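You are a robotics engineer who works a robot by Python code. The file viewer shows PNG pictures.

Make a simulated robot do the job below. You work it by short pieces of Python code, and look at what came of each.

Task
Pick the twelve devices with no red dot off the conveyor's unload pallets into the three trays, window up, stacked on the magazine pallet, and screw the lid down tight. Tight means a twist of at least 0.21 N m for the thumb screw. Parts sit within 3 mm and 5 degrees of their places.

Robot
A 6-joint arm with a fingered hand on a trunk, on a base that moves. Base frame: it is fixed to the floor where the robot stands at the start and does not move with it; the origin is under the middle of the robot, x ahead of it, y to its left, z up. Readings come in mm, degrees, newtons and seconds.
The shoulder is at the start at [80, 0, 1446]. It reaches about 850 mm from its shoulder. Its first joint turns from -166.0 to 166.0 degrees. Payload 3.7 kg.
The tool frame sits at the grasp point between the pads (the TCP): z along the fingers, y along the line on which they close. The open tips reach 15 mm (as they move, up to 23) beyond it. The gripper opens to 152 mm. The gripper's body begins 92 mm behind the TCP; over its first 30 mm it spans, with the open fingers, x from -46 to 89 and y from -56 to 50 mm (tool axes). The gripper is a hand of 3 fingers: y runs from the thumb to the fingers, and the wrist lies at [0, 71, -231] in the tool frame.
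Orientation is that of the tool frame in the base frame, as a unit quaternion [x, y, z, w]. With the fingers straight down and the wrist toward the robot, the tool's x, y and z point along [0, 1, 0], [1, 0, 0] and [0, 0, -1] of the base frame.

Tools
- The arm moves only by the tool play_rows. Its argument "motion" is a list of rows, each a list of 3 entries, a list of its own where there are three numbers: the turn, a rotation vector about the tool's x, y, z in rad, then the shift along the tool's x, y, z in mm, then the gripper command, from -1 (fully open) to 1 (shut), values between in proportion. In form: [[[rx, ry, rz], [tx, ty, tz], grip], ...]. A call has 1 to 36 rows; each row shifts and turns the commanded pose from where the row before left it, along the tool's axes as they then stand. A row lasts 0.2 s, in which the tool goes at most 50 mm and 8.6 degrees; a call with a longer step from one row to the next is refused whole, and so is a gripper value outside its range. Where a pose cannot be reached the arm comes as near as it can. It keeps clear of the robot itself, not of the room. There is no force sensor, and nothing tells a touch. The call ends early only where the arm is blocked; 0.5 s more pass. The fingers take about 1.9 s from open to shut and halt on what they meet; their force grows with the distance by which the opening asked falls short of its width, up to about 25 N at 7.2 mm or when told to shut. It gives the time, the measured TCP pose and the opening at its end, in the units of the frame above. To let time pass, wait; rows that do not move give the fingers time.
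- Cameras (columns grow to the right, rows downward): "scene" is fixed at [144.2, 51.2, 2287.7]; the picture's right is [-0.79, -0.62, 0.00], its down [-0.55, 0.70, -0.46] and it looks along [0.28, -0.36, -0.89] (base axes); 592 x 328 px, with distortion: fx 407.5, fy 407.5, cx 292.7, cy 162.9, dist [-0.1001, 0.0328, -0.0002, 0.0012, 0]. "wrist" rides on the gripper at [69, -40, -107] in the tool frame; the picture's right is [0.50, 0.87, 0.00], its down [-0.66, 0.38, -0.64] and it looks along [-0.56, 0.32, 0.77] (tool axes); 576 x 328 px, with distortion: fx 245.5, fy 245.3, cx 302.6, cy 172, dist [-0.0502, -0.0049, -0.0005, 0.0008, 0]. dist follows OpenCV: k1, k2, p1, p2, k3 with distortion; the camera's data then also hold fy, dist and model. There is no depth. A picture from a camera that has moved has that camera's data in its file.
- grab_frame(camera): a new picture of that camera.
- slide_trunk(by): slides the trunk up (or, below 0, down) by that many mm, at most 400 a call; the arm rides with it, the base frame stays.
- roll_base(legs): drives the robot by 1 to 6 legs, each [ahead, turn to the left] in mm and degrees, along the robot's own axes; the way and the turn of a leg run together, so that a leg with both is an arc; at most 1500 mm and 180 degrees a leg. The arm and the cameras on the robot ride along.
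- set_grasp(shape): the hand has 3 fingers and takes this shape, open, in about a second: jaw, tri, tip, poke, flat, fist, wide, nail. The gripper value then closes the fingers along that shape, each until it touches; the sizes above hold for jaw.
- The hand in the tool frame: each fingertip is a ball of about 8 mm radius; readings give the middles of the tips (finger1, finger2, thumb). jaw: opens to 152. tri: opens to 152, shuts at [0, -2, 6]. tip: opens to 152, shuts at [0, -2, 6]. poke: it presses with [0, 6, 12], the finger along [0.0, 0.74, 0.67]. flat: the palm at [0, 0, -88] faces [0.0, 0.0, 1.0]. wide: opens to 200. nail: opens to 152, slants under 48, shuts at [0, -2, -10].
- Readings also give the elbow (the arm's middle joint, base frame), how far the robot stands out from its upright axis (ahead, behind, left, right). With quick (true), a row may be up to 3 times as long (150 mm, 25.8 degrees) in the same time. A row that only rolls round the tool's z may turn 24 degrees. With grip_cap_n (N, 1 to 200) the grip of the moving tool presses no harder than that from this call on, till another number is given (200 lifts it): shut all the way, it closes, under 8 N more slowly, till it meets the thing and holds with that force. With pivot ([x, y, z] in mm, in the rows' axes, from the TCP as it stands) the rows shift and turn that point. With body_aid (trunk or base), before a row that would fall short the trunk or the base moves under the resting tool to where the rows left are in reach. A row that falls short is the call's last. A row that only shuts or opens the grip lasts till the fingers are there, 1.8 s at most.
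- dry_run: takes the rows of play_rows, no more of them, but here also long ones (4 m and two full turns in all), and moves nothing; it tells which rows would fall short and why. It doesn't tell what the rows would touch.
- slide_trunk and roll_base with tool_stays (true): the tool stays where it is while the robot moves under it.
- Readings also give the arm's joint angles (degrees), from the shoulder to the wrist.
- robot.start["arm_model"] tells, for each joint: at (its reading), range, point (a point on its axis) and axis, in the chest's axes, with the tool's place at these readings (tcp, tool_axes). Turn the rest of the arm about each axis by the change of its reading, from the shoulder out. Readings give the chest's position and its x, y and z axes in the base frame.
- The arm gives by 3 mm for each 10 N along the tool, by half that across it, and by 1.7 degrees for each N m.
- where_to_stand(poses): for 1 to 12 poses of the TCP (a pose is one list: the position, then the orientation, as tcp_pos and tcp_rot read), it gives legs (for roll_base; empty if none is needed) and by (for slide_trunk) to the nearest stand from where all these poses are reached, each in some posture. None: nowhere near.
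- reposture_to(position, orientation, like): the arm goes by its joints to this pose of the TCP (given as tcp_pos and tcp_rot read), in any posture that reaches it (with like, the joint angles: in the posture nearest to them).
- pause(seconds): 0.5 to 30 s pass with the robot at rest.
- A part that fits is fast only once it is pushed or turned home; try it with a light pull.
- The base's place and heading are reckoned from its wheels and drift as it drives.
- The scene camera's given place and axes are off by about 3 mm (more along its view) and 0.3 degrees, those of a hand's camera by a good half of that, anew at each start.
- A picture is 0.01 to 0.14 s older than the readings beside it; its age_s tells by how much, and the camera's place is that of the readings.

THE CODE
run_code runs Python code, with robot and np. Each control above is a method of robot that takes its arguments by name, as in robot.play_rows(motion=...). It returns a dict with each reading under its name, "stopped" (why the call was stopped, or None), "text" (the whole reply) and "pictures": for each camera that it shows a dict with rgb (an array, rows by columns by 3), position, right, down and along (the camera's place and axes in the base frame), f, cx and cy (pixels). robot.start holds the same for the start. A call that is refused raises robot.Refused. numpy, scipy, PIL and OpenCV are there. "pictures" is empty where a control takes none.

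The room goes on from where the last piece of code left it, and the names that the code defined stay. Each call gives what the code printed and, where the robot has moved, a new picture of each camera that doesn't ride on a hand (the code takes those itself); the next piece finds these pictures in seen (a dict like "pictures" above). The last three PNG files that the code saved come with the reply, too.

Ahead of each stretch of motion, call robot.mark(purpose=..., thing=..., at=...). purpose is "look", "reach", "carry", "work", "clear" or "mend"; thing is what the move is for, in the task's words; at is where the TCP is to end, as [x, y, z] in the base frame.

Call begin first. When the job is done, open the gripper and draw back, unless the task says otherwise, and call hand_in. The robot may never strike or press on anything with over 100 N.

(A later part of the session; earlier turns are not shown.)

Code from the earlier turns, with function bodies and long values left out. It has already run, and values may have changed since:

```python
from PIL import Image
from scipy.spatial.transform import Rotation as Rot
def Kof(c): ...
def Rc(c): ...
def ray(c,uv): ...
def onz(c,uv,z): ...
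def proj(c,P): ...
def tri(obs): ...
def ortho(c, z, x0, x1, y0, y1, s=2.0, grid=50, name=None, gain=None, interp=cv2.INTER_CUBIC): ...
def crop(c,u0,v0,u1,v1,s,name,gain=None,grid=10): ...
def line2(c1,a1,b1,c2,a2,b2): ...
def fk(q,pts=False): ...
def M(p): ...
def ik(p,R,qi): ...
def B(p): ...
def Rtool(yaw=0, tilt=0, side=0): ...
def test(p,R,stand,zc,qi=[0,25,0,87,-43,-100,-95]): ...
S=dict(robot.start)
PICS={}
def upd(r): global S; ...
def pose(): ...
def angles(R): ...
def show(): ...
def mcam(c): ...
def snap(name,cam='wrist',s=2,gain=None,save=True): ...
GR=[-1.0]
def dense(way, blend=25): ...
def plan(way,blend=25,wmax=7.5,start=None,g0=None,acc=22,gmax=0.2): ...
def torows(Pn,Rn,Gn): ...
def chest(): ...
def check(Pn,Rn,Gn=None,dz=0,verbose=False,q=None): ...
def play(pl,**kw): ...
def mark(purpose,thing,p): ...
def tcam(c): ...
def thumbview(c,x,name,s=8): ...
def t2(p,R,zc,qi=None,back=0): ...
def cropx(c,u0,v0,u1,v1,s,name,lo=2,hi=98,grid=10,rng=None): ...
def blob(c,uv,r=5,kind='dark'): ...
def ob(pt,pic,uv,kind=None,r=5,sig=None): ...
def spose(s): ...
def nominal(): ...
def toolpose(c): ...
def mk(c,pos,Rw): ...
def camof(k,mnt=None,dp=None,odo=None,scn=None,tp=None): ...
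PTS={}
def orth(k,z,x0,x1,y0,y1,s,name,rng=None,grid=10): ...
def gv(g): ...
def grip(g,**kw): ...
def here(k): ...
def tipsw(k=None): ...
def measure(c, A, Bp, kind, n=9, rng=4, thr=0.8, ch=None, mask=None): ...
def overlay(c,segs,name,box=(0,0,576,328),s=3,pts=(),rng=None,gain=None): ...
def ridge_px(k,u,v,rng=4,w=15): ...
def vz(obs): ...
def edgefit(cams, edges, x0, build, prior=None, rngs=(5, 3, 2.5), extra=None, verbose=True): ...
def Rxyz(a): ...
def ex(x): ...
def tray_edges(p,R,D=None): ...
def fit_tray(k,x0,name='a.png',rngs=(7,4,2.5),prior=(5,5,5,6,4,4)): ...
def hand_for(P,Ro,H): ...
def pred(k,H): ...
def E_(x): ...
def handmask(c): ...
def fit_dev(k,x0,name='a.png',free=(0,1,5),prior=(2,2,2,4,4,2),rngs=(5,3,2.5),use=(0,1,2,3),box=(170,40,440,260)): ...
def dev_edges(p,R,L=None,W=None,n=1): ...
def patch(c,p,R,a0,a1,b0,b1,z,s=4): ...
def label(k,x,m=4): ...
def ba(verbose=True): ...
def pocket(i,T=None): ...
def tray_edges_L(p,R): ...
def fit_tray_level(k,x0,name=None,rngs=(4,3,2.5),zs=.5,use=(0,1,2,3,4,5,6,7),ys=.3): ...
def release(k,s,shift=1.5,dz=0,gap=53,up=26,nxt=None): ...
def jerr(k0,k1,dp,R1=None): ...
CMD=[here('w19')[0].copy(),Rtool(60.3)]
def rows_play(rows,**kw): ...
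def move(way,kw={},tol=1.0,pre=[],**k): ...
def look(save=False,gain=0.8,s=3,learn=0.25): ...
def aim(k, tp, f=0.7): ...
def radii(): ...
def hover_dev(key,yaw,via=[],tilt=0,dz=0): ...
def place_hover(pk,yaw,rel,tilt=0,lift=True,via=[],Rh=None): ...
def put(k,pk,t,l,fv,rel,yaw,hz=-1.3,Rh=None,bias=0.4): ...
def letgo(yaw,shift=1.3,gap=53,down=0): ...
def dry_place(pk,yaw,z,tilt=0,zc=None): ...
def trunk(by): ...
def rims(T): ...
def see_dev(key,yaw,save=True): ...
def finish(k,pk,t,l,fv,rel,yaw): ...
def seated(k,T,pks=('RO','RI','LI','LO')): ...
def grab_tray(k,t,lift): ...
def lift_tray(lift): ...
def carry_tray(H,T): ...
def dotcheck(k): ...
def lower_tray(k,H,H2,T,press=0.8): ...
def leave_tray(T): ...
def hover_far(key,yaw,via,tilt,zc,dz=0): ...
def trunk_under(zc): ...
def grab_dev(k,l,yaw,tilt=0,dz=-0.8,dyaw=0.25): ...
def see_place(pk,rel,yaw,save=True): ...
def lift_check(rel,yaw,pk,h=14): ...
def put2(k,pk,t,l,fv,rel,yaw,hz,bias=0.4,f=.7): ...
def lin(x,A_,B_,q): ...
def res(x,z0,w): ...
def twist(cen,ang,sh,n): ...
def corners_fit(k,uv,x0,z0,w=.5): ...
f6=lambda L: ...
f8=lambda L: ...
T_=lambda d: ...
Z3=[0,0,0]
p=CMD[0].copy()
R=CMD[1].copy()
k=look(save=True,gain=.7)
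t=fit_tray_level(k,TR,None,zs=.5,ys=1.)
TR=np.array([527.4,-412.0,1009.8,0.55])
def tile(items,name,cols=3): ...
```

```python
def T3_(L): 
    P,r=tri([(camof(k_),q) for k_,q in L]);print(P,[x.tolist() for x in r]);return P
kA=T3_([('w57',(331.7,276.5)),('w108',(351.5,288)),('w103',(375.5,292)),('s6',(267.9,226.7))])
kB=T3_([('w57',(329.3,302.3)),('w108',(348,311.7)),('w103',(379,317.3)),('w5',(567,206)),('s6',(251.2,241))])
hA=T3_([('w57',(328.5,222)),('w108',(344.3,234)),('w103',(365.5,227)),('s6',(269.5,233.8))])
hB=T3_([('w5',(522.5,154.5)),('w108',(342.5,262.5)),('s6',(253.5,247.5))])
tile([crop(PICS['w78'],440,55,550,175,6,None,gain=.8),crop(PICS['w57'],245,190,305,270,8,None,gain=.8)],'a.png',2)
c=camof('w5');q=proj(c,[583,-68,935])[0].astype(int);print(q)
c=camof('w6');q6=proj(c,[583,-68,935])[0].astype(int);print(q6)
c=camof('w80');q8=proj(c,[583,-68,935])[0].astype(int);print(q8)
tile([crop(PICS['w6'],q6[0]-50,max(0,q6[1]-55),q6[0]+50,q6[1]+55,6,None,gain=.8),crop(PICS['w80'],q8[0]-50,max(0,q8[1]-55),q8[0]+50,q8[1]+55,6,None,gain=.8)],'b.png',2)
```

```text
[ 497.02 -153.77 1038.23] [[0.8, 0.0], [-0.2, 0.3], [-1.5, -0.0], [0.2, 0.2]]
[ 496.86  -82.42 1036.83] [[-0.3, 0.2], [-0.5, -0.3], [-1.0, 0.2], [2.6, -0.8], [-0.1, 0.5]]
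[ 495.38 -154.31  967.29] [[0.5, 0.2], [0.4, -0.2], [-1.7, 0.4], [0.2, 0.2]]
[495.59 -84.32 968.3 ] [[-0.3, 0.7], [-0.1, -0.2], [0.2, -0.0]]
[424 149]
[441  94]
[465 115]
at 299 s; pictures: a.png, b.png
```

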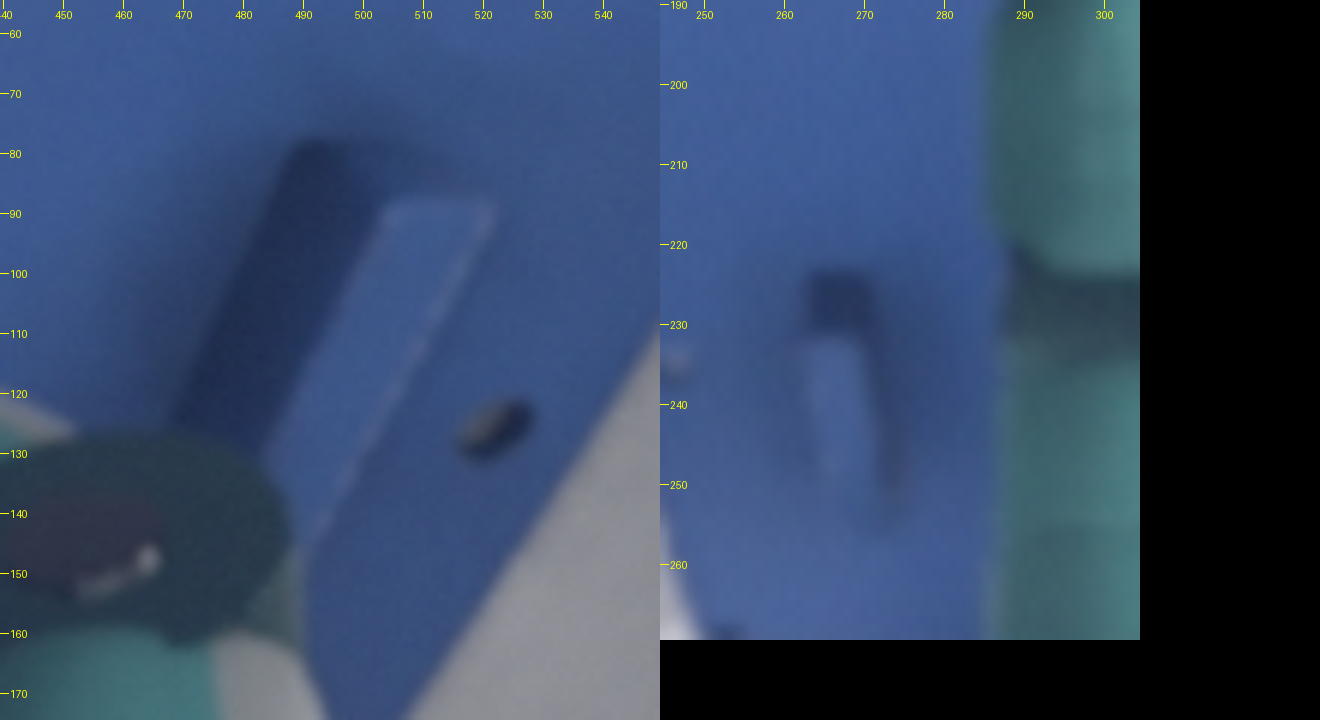

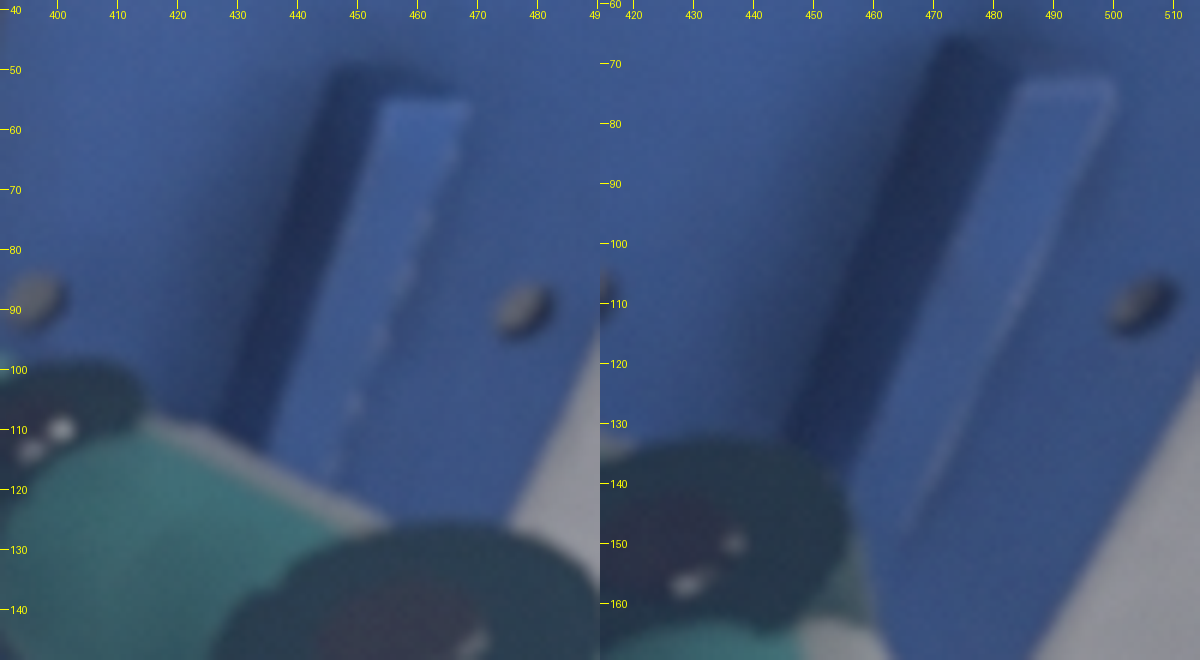

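```python
h1=T3_([('w78',(504.5,87.3)),('w6',(454,55)),('w80',(484.5,72.3)),('w57',(262.7,231.5))])
h2=T3_([('w78',(522.5,87.8)),('w6',(468.7,55.3)),('w80',(501,72.3)),('w57',(270,231.5))])
h3=T3_([('w78',(488.5,77.5)),('w6',(446.5,48.7)),('w80',(471.3,65.3)),('w57',(262.3,223.3))])
print(onz(camof('w78'),(521.7,126),927),onz(camof('w80'),(504.7,110.5),927))
qi=[-40,30,0,80,-40,-100,-100]
for yaw in (30,90):
  for zc in (1400,1440,1475):
    print(yaw,zc,t2((587,-69,941),Rtool(yaw),zc,qi),t2((587,-69,1000),Rtool(yaw),zc,qi),t2((620,-200,1050),Rtool(yaw),zc,qi),t2((531,-412,1055),Rtool(yaw),zc,qi))
```

```text
[ 588.81 -102.96  943.19] [[-1.0, 0.4], [0.5, 0.0], [0.5, -0.2], [-0.1, -0.1]]
[ 577.75 -103.41  943.68] [[-0.8, 0.3], [0.0, -0.2], [0.7, -0.1], [-0.0, -0.0]]
[ 590.31 -103.9   929.68] [[-0.1, 0.1], [-1.3, 0.4], [0.9, -1.4], [0.3, 0.4]]
[545.99 -69.53 927.  ] [546.42 -68.59 927.  ]
30 1400 [ -45   37   66  -41 -112  -84] e0 elb [ 377 -204 1147] [ -45   39   73  -44 -115  -93] e19 elb [ 383 -198 1155] [ -31   30  100  -49 -115 -117] e30 elb [ 388 -266 1121] [  -3    9  138  -42 -115 -145] e22 elb [ 310 -367 1068]
30 1440 [ -45   36   58  -39 -105  -79] e0 elb [ 376 -204 1186] [ -45   37   70  -42 -114  -87] e0 elb [ 378 -202 1189] [ -31   28   96  -46 -115 -112] e11 elb [ 384 -271 1156] [  -3    8  133  -40 -115 -140] e0 elb [ 302 -369 1107]
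30 1475 [-45  38  48 -38 -98 -73] e0 elb [ 380 -200 1226] [ -45   36   63  -40 -109  -82] e0 elb [ 376 -205 1221] [ -31   27   91  -44 -113 -107] e0 elb [ 378 -274 1187] [  -3    4  128  -38 -108 -135] e0 elb [ 279 -371 1137]
90 1400 [ -44   24   89  -28  -84 -138] e0 elb [ 340 -253 1102] [ -44   27   96  -28  -93 -143] e0 elb [ 353 -240 1113] [ -26   25  115  -18 -102 -162] e0 elb [ 376 -294 1105] [  11   10  144    6 -115 -172] e47 elb [ 317 -390 1071]
90 1440 [ -44   23   82  -29  -77 -134] e0 elb [ 335 -258 1138] [ -44   25   92  -28  -87 -140] e0 elb [ 344 -250 1145] [ -26   21  111  -18  -95 -159] e0 elb [ 357 -304 1133] [   4    1  140   -5 -100 -172] e47 elb [ 263 -377 1099]
90 1475 [ -44   22   75  -30  -70 -130] e0 elb [ 334 -260 1172] [ -44   23   86  -28  -81 -136] e0 elb [ 338 -256 1175] [ -26   18  107  -18  -88 -157] e0 elb [ 342 -312 1160] [   2   -4  135   -8  -90 -172] e43 elb [ 234 -376 1132]
at 299 s; pictures: none, as the robot has not moved
```

```python
LID=np.array([583.5,-69.0,927.0,0.2])
mark('reach','lid',(588.8,-69,941.5))
R=Rtool(30.2)
move([((625,-270,1060),Rtool(48),gv(46),46,70),((603,-85,1022),R,gv(38),42,30),((588.8,-69,985),R,gv(38),25,10),((588.8,-69,968),R,gv(38),12)],acc=18)
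k=look(save=True,gain=.7)
```

```text
rows 14 ik err 0.0 qmin [ -45.    3.    0.   56.  -43. -111. -167.] qmax [ 14.  37.   0. 133. -12. -97. -78.] elbow zmin [ 274. -387. 1135.]
w131 t 302.6 p [587.62 -68.6  966.37] [30.23 -0.38 -0.04] lag [-1.18  0.4  -1.63] [-0.04  0.38  0.03] gap 37.8 q [-45.4, 36.9, 0.0, 55.4, -38.7, -103.5, -77.7]
at 303 s; pictures: scene, w131.png
```

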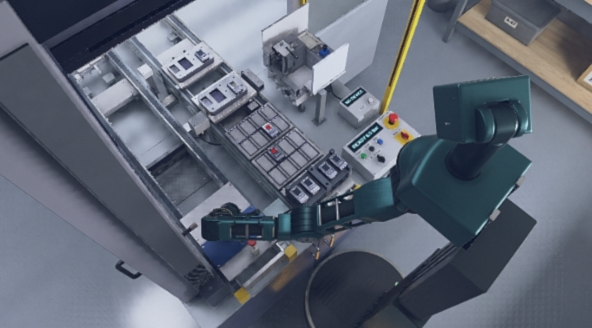

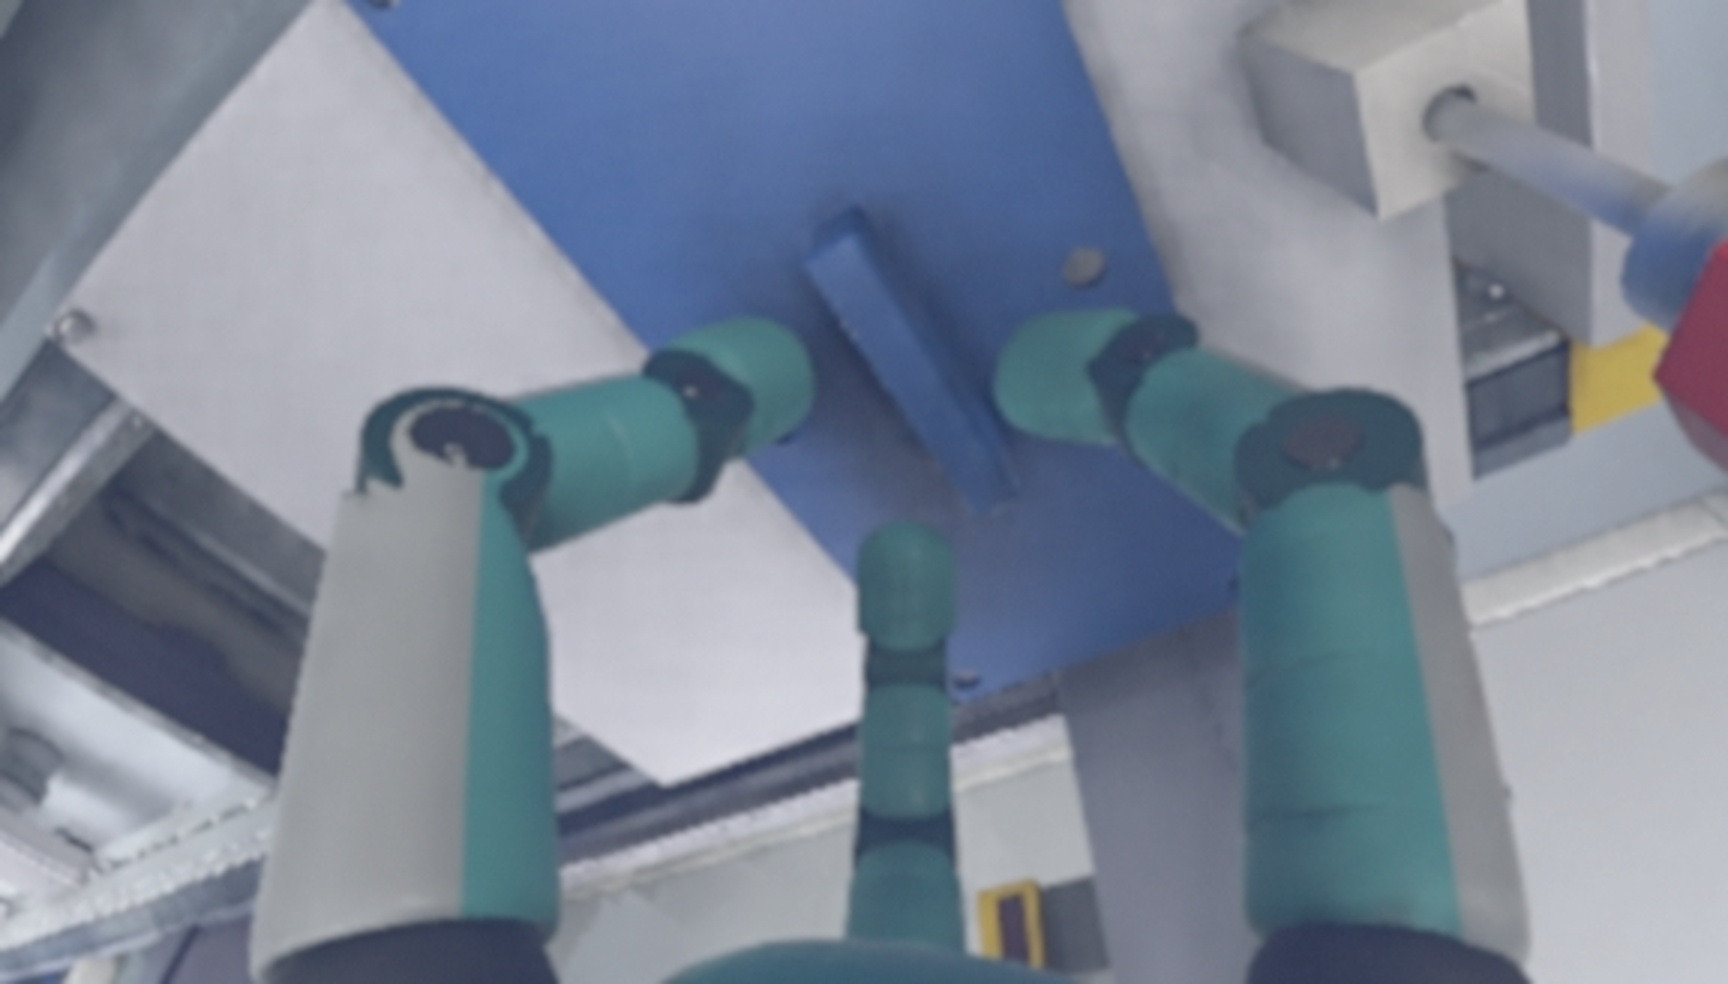

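```python
c=camof(k)
for q,z in [((361,88.7),927),((322,226.7),927)]:
    b_=blob(PICS[k],q,7 if q[1]<100 else 4,'red' );print(b_,onz(c,b_,z))
print(onz(c,[(267.5,88.5),(284,77.5),(339.5,164.5),(326,172.5)],943.5))
print(onz(c,[(113.5,0),(215,117),(285,194),(354,0),(391,100),(330,233),(410,203)],927))
```

```text
(np.float64(360.9377085650722), np.float64(88.91212458286985)) [545.29 -69.25 927.  ]
(np.float64(321.3954802259887), np.float64(225.57627118644072)) [626.68  37.   927.  ]
[[ 589.14 -102.18  943.5 ]
 [ 578.3  -102.69  943.5 ]
 [ 577.35  -35.14  943.5 ]
 [ 588.33  -33.4   943.5 ]]
[[ 635.21 -177.46  927.  ]
 [ 635.08  -99.64  927.  ]
 [ 633.66  -16.38  927.  ]
 [ 531.06 -113.92  927.  ]
 [ 531.38  -53.16  927.  ]
 [ 624.72   51.82  927.  ]
 [ 544.95   48.63  927.  ]]
at 303 s; pictures: none, as the robot has not moved
```

```python
want=np.array([583.3+5.3,-68.9,941.7]);tp=aim(k,want,.6)
move([(tp+[0,0,12],R,GR[0],12,0),(tp,R,GR[0],6)])
k=look(learn=.1);print(want,tipsw(k).round(1))
e=want-here(k)[0]
if e[2]<-1.0: rows_play([[Z3,T_([0,0,e[2]]),GR[0]],[Z3,Z3,GR[0]]]);print(pose()[0])
rows_play([[Z3,Z3,gv(12)]],grip_cap_n=12)
k=look(save=True,s=2,gain=.7,learn=.1);print(radii(),tipsw(k).round(1))
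```

```text
rows 4 ik err 0.0 qmin [ -45.   37.    0.   49.  -39. -103.  -78.] qmax [-45.  38.   0.  56. -38. -98. -74.] elbow zmin [ 378. -204. 1222.]
w132 t 303.6 p [590.61 -68.53 942.79] [30.15 -0.26  0.01] lag [1.48 0.55 0.36] [ 0.01  0.26 -0.05] gap 37.7 q [-45.1, 38.3, 0.0, 47.4, -37.9, -98.1, -73.7]
[588.6 -68.9 941.7] [[562.9 -68.1 935.5]
 [604.2 -45.  936.5]
 [604.5 -92.5 936.8]]
[589.44 -67.93 942.9 ]
w133 t 305.0 p [589.04 -67.56 942.39] [30.28 -0.45  0.03] lag [-0.24  1.47  1.02] [0.03 0.42 0.09] gap 21.3 q [-45.1, 38.5, 0.0, 46.9, -37.8, -97.9, -73.5]
[17.6 16.3 17.2] [[571.4 -66.8 937.8]
 [597.  -53.4 937.6]
 [597.7 -82.4 937.3]]
at 305 s; pictures: scene, w133.png
```

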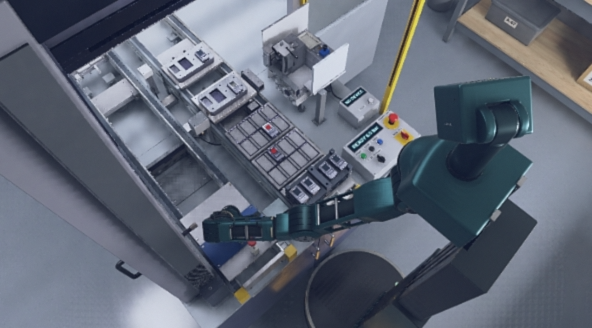

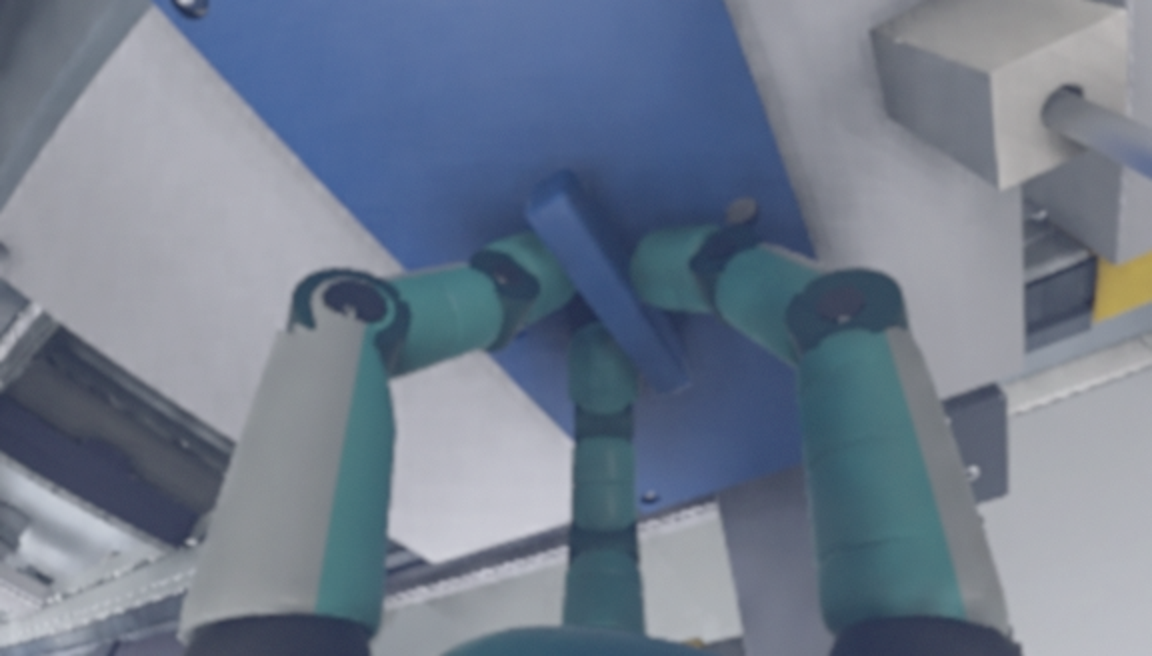

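```python
LD={'a':51.7,'b':118.}
def lid_edges(p,R):
    a,b=LD['a'],LD['b'];ch=(-1,0,1.)
    E=[((a,-100,0),(a,-15,0),(-1,0,0),12,ch),((-a,-60,0),(-a,10,0),(1,0,0),10,ch),((a,20,0),(a,90,0),(-1,0,0),6,ch),((-40,b,0),(45,b,0),(0,-1,0),10,ch)]
    return [(p+R@np.array(A_,float),p+R@np.array(B_,float),R@np.array(kk,float),n_,c_) for A_,B_,kk,n_,c_ in E]
LP=np.array([[-38,0,0],[44,109,0],[44,-109,0],[5.5,-34,16.5],[-5.5,-34,16.5]],float)
def fit_lid(k,x0,name='a.png',prior=(3,3,3,3,3,2),rngs=(6,3,2.5),holes=(0,1)):
    c=camof(k);x0=np.array(x0,float);obs=[]
    for i in holes:
        q=proj(c,x0[:3]+Rxyz(x0[3:])@LP[i])[0];b_=blob(PICS[k],q,[9,5,8][i],'any' if False else 'red');obs.append((i,np.array(b_)))
    ex=lambda x:np.concatenate([(proj(c,x[:3]+Rxyz(x[3:])@LP[i])[0]-q)/.15 for i,q in obs]) if obs else np.zeros(0)
    x,C,mp=edgefit([c],lambda x:lid_edges(x[:3],Rxyz(x[3:])),x0,None,prior=np.array(prior,float),rngs=rngs,extra=ex)
    p,R=here(k);print(k,'lid',x,'+-',C,'\n  rel',x[:3]-p,'hole res',(ex(x)*.15).round(1))
    if name: overlay(c,[e[:2] for e in lid_edges(x[:3],Rxyz(x[3:]))],name,(60,0,460,290),3,[m[1] for m in mp]+[q for _,q in obs],gain=.7)
    return x,(R.T@(x[:3]-p),R.T@Rxyz(x[3:]))
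x0,H0=fit_lid(k,[583.3,-68.5,927,0,0,.2],None,prior=(3,3,.3,.1,.1,1))
mark('carry','lid onto the stack',(533,-412,1031))
p=CMD[0].copy();move([(p+[0,0,9],CMD[1],GR[0],6,0),(p+[0,0,36],CMD[1],GR[0],18)])
k=look(learn=.15);print(radii(),S['fingertips'])
x,H=fit_lid(k,pred(k,H0))
```

```text
edges [(0, 0, 8, 0.1), (0, 1, 8, 0.1), (0, 2, 3, -0.1), (0, 3, 7, -0.2)]
w133 lid [584.19 -68.25 927.53  -0.17   0.01   0.16] +- [0.05 0.14 0.12 0.06 0.1  0.07] 
  rel [ -4.86  -0.69 -14.86] hole res [-0.4  0.   0.3  0.6]
rows 4 ik err 0.0 qmin [ -45.   37.    0.   48.  -39. -105.  -79.] qmax [-45.  38.   0.  58. -38. -98. -73.] elbow zmin [ 378. -204. 1222.]
w134 t 306.5 p [589.09 -69.16 975.64] [30.15 -0.03 -0.05] lag [-0.16 -0.28 -1.84] [-0.05 -0.04 -0.05] gap 19.8 q [-45.3, 36.9, 0.0, 57.3, -39.2, -104.8, -78.8]
[18.7 10.8 11. ] [[16.2, 9.3, 6.5], [-9.4, 5.3, 3.5], [0.3, -11.0, 2.8]]
edges [(0, 0, 7, -0.0), (0, 1, 8, -0.1), (0, 2, 3, 0.0), (0, 3, 7, 0.2)]
w134 lid [583.33 -68.59 960.56  -0.99  -4.24   0.68] +- [0.12 0.33 0.25 0.08 0.52 0.08] 
  rel [ -5.77   0.58 -15.08] hole res [ 1.  -0.1 -0.3 -6.4]
at 306 s; pictures: scene, a.png
```

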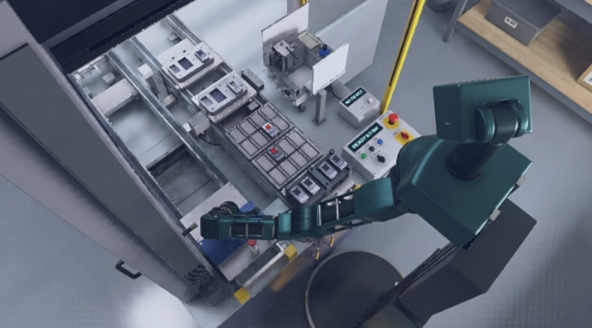

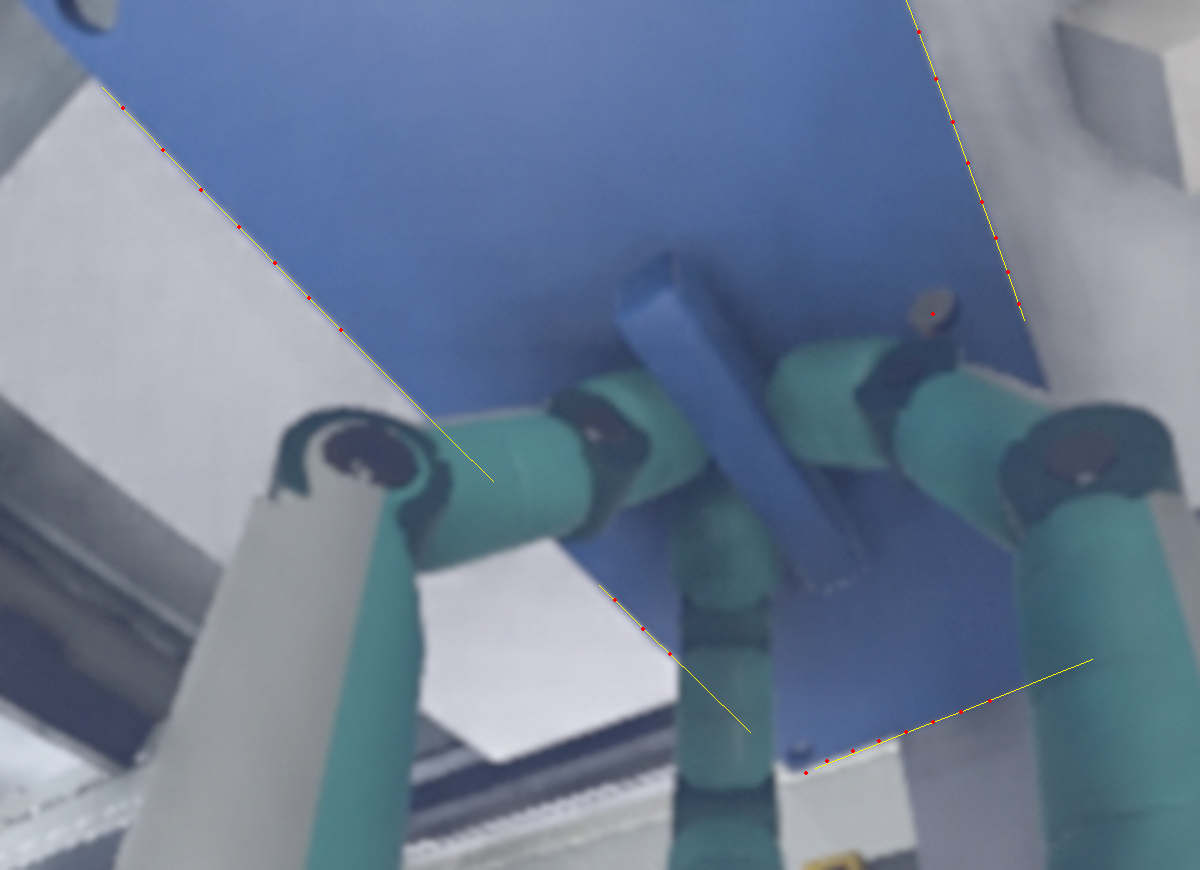

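```python
x,H=fit_lid(k,x,None,holes=(0,),rngs=(3,2.5))
TL=np.array([527.3,-411.8,1015.6,0.5])
ph,Rh=hand_for(TL[:3]+[0,0,16],Rxyz([0,0,TL[3]]),H);print(ph,angles(Rh))
g=GR[0];p=CMD[0].copy();Rm=Rtool(34,-1.5,.5)
way=[(p+[6,-2,28],Rtool(30.5,-.5),g,26,16),((632,-150,1046),Rm,g,36,50),((610,-330,1064),Rh,g,38,70),(ph+[0,0,17],Rh,g,32,14),(ph,Rh,g,10)]
pl=plan(way,start=(CMD[0],CMD[1]),acc=13);check(*pl)
for pp,RR in zip(pl[0],pl[1]):
    c_=pp+RR@H[0];Rl=RR@H[1];cs=c_+np.array([[a_,b_,-6] for a_ in(-52,52) for b_ in(-118,118)])@Rl.T
    print(pp.round(),'umin %.0f vmin %.0f zmin %.0f'%(cs[:,0].min(),cs[:,1].min(),cs[:,2].min()))
```

```text
edges [(0, 0, 8, 0.0), (0, 1, 8, -0.1), (0, 2, 3, -0.1), (0, 3, 7, -0.0)]
w134 lid [583.83 -70.13 961.66  -0.93  -2.27   0.62] +- [0.1  0.34 0.28 0.07 0.45 0.09] 
  rel [ -5.26  -0.97 -13.98] hole res [ 0.3 -0.1]
[ 533.12 -411.06 1045.37] [30.03 -2.31  0.86]
rows 15 ik err 0.0 qmin [ -45.    5.    0.   58.  -42. -113. -137.] qmax [  -2.   37.    0.  127.  -37. -105.  -79.] elbow zmin [ 284. -371. 1137.]
[589. -69. 977.] umin 531 vmin -189 zmin 953
[592. -70. 989.] umin 533 vmin -190 zmin 965
[ 599.  -79. 1009.] umin 539 vmin -199 zmin 986
[ 612. -107. 1024.] umin 549 vmin -228 zmin 1001
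[ 623. -137. 1037.] umin 558 vmin -260 zmin 1016
[ 628. -172. 1047.] umin 562 vmin -295 zmin 1026
[ 625. -209. 1052.] umin 561 vmin -331 zmin 1031
[ 620. -246. 1056.] umin 558 vmin -367 zmin 1035
[ 616. -283. 1059.] umin 555 vmin -403 zmin 1039
[ 606. -318. 1062.] umin 546 vmin -438 zmin 1042
[ 591. -346. 1063.] umin 532 vmin -466 zmin 1043
[ 571. -371. 1063.] umin 512 vmin -490 zmin 1043
[ 550. -393. 1063.] umin 491 vmin -512 zmin 1043
[ 537. -407. 1062.] umin 478 vmin -527 zmin 1042
[ 533. -411. 1054.] umin 474 vmin -530 zmin 1034
[ 533. -411. 1045.] umin 474 vmin -530 zmin 1026
at 306 s; pictures: none, as the robot has not moved
```

```python
tile([cropx(PICS[kk],250,75,360,205,5,None) for kk in ('w133','w134')],'a.png',2)
tile([cropx(PICS[kk],70,0,120,25,12,None,grid=5) for kk in ('w133','w134')]+[cropx(PICS[kk],305,235,355,262,12,None,grid=5) for kk in ('w133','w134')]+[cropx(PICS[kk],345,92,395,120,12,None,grid=5) for kk in ('w133','w134')],'b.png',2)
```

```text
at 306 s; pictures: a.png, b.png
```

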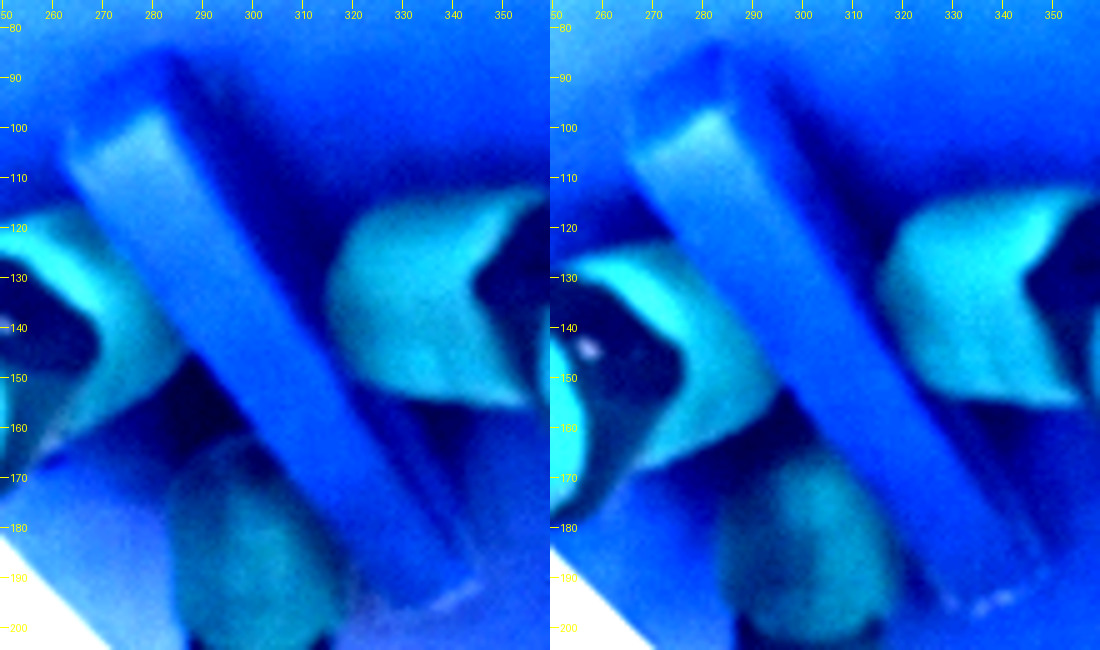

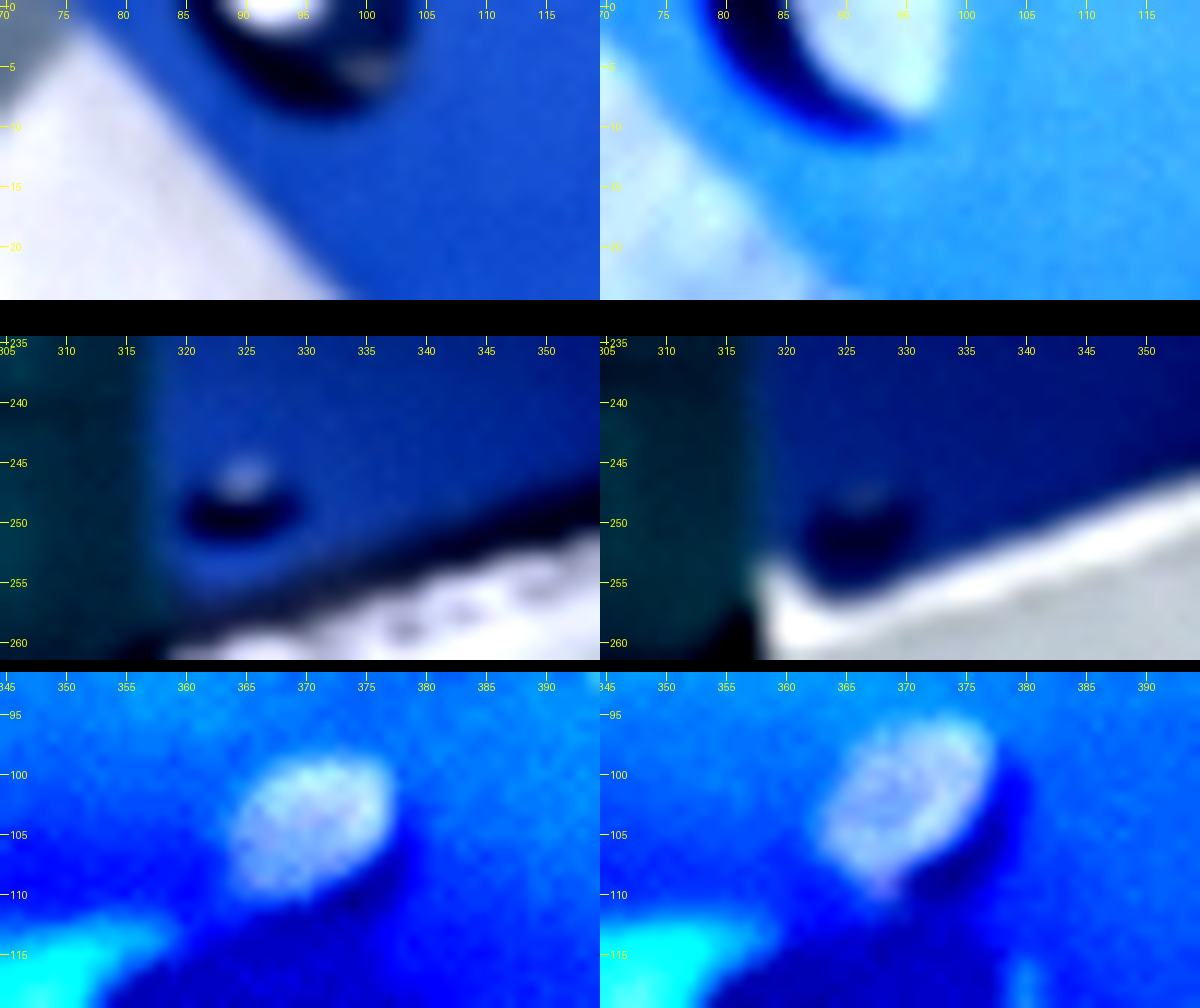

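```python
aA=[(281,96),(262,107.7),(283.5,84.5),(345.5,191),(324.5,248.3),(370.5,104.5),(97,9.3)];zs=[16.5,16.5,0,16.5,0,0,0]
aB=[(283,95.3),(265,106.7),(284,82.7),(349,188.8),(326.2,249.7),(370,102.5),(91.3,11.7)]
PL=(np.array([onz(camof('w133'),q,x0[2]+z) for q,z in zip(aA,zs)])-x0[:3])@Rxyz(x0[3:]);print(PL.round(1))
c=camof(k);ex=lambda x:(proj(c,x[:3]+PL@Rxyz(x[3:]).T)-aB).ravel()/.3
x,C,mp=edgefit([c],lambda x:lid_edges(x[:3],Rxyz(x[3:])),x,None,prior=np.array([3,3,3,3,3,2.]),rngs=(3,2.5),extra=ex);p,R=here(k)
print(x,C,x[:3]-p,(ex(x)*.3).round(1));H=(R.T@(x[:3]-p),R.T@Rxyz(x[3:]))
```

```text
[[  -4.6  -33.6   16.4]
 [   6.   -33.3   16.4]
 [  -4.3  -32.6   -0.1]
 [  -5.5   35.3   16.6]
 [  43.3  107.3    0.3]
 [ -38.2   -0.7   -0. ]
 [  46.9 -103.3   -0.3]]
edges [(0, 0, 7, 0.0), (0, 1, 8, -0.0), (0, 2, 3, -0.2), (0, 3, 7, -0.2)]
[583.5  -70.13 961.12  -0.86  -3.49   0.66] [0.07 0.11 0.12 0.06 0.2  0.07] [ -5.59  -0.96 -14.51] [ 0.4 -0.6 -0.8  0.5 -0.   1.2 -0.5  0.4  0.6 -0.4  0.7 -1.1  0.1 -0.2]
at 306 s; pictures: none, as the robot has not moved
```

```python
ph,Rh=hand_for(TL[:3]+[0,0,16],Rxyz([0,0,TL[3]]),H);print(ph,angles(Rh))
g=GR[0];p=CMD[0].copy()
move([(p+[6,-2,28],Rtool(30.5,-.5),g,26,16),((632,-150,1046),Rm,g,36,50),((610,-330,1064),Rh,g,38,70),(ph+[0,0,17],Rh,g,32,14),(ph,Rh,g,10)],acc=13)
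k=look(learn=.25,save=True,gain=.7);print(radii(),S['fingertips']);print('pred',pred(k,H))
x,H2=fit_lid(k,pred(k,H),holes=(),prior=(1,1,1,1,1,1),rngs=(3,2.5));dotcheck(k)
```

```text
[ 533.77 -411.06 1045.76] [30.   -3.53  0.77]
rows 15 ik err 0.0 qmin [ -45.    6.    0.   58.  -42. -113. -137.] qmax [  -2.   37.    0.  126.  -37. -105.  -79.] elbow zmin [ 290. -371. 1138.]
w135 t 309.8 p [ 533.39 -410.81 1045.83] [29.99 -3.77  0.86] lag [-0.38  0.24  0.07] [ 0.09  0.24 -0.01] gap 19.5 q [-1.8, 5.6, 0.0, 124.3, -36.8, -109.6, -135.5]
[18.7 10.7 11. ] [[16.2, 9.3, 6.5], [-9.3, 5.3, 2.9], [0.3, -11.0, 2.8]]
pred [ 526.86 -411.54 1031.7     0.09    0.23    0.49]
edges [(0, 0, 8, -0.0), (0, 1, 8, -0.1), (0, 2, 3, 0.0), (0, 3, 7, 0.0)]
w135 lid [ 527.05 -412.47 1031.88    0.15   -0.13    0.56] +- [0.13 0.86 0.24 0.21 0.41 0.14] 
  rel [ -6.34  -1.66 -13.95] hole res []
red dot seen off by [4.26 4.89]
at 310 s; pictures: scene, w135.png, a.png
```

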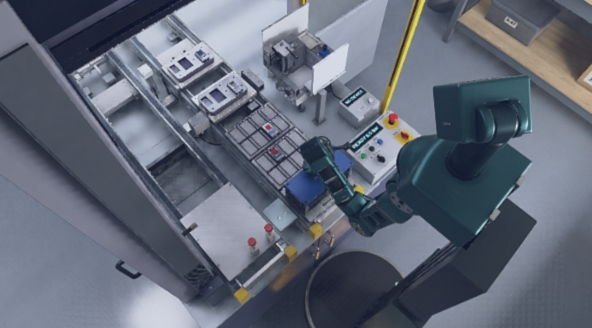

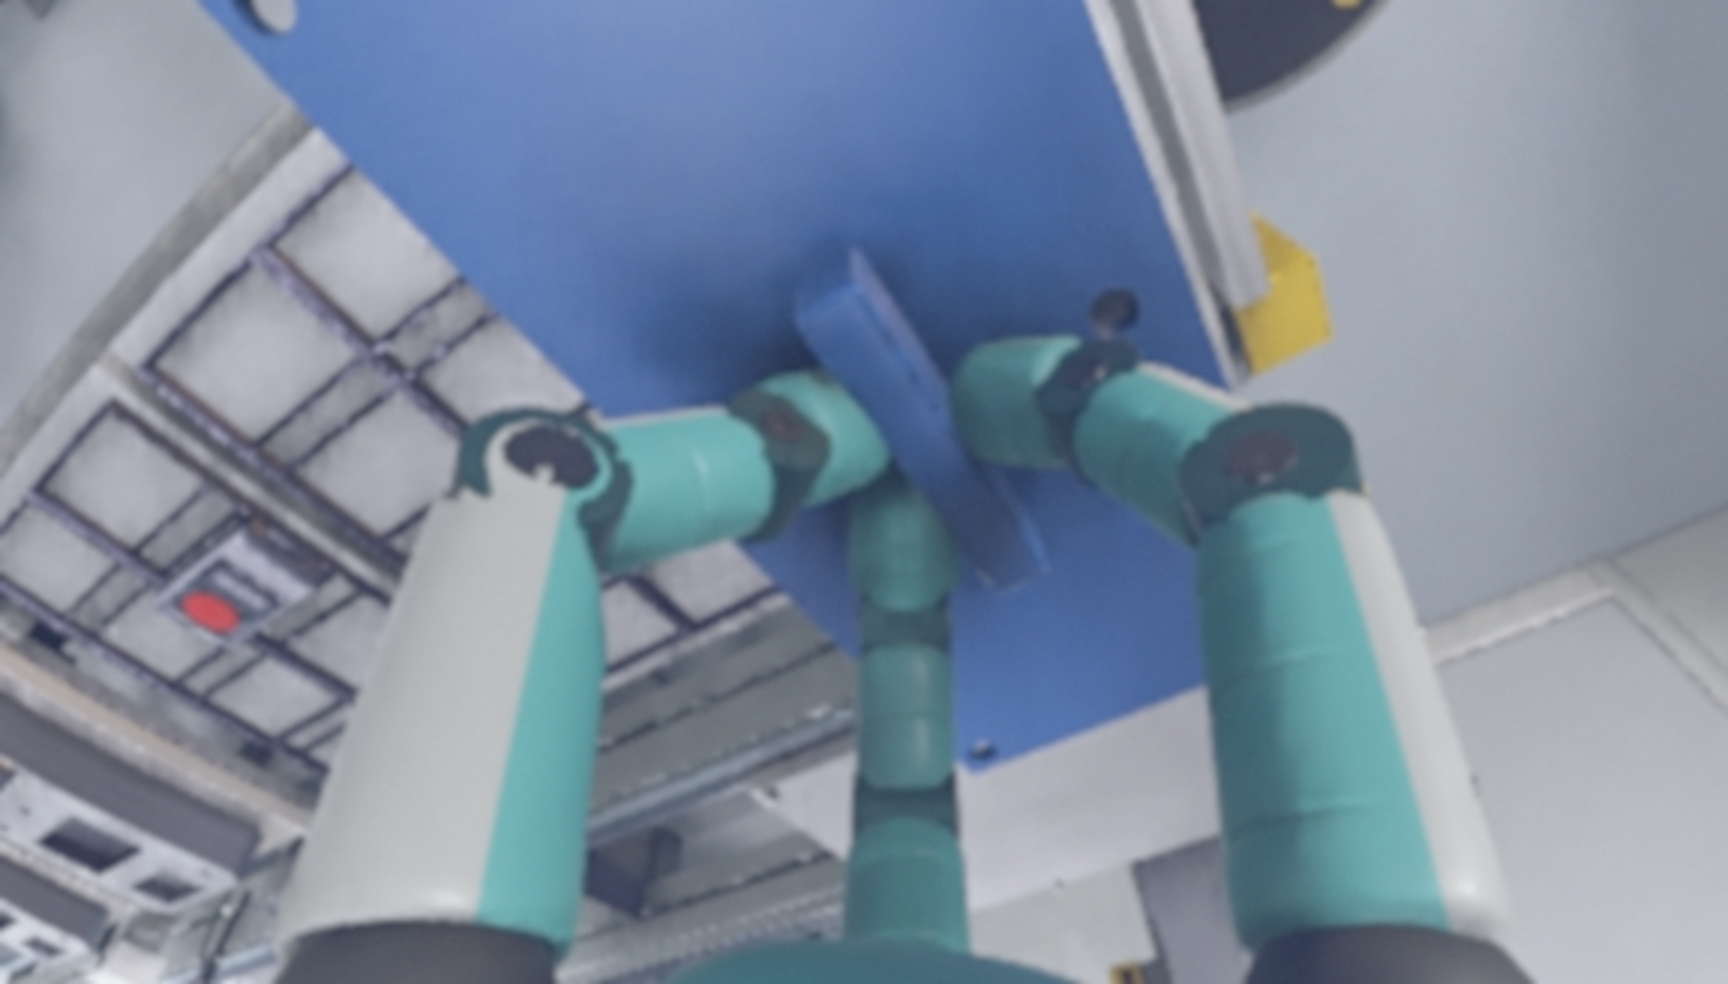

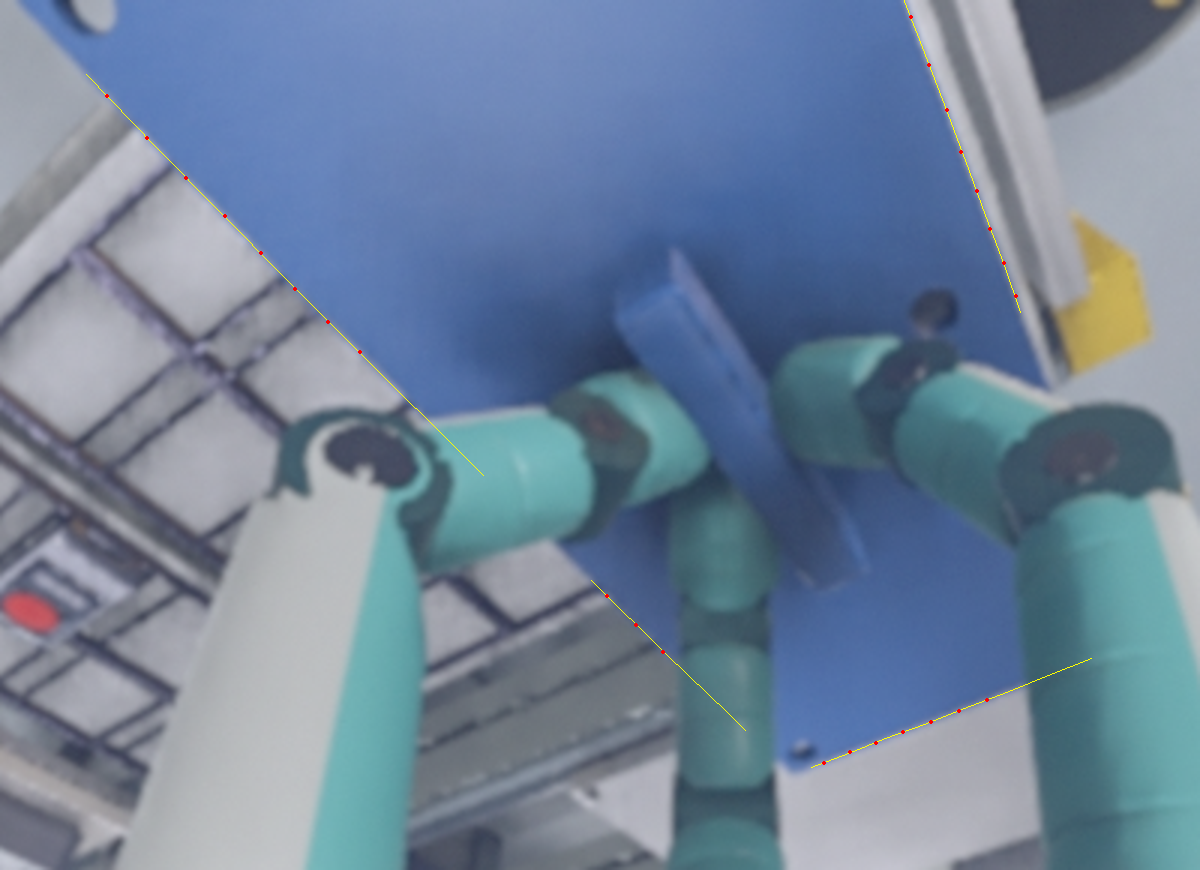

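```python
c=camof(k);b_=blob(PICS[k],proj(c,PTS['red2'])[0],14,'red');print('red2 off',(onz(c,b_,PTS['red2'][2])-PTS['red2'])[:2])
Hm=((H[0]*2+H2[0])/3,Rot.from_matrix([H[1],H[1],H2[1]]).mean().as_matrix())
ph,Rh=hand_for(TL[:3]-[0,0,1.2],Rxyz([0,0,TL[3]]),Hm);tp=aim(k,ph,.6)
move([(tp+[0,0,10],Rh,GR[0],6,0),(tp,Rh,GR[0],3.5)])
k=look(learn=.1);print('wanted',ph,radii());print('pred',pred(k,Hm))
x,H3=fit_lid(k,pred(k,Hm),holes=(),prior=(1,1,1,1,1,1),rngs=(3,2.5))
crop(PICS[k],50,0,170,60,9,'b.png',gain=.7)
```

```text
red2 off [0.34 0.54]
rows 5 ik err 0.0 qmin [  -2.    4.    0.  122.  -37. -109. -135.] qmax [  -2.    6.    0.  124.  -36. -106. -133.] elbow zmin [ 281. -372. 1137.]
w136 t 311.0 p [ 535.54 -412.   1028.75] [29.87 -3.68  0.86] lag [ 1.64 -1.15  0.3 ] [ 0.1   0.03 -0.1 ] gap 19.3 q [-1.8, 4.2, 0.0, 121.8, -36.1, -106.5, -133.0]
wanted [ 533.73 -410.74 1028.48] [18.7 10.7 11. ]
pred [ 529.1  -413.02 1014.67    0.1     0.03    0.4 ]
edges [(0, 0, 8, 0.0), (0, 1, 8, -0.0), (0, 2, 3, 0.1), (0, 3, 7, 0.0)]
w136 lid [ 528.94 -413.37 1015.15   -0.24   -0.2     0.35] +- [0.13 0.76 0.23 0.19 0.4  0.13] 
  rel [ -6.6   -1.38 -13.6 ] hole res []
at 311 s; pictures: scene, a.png, b.png
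```

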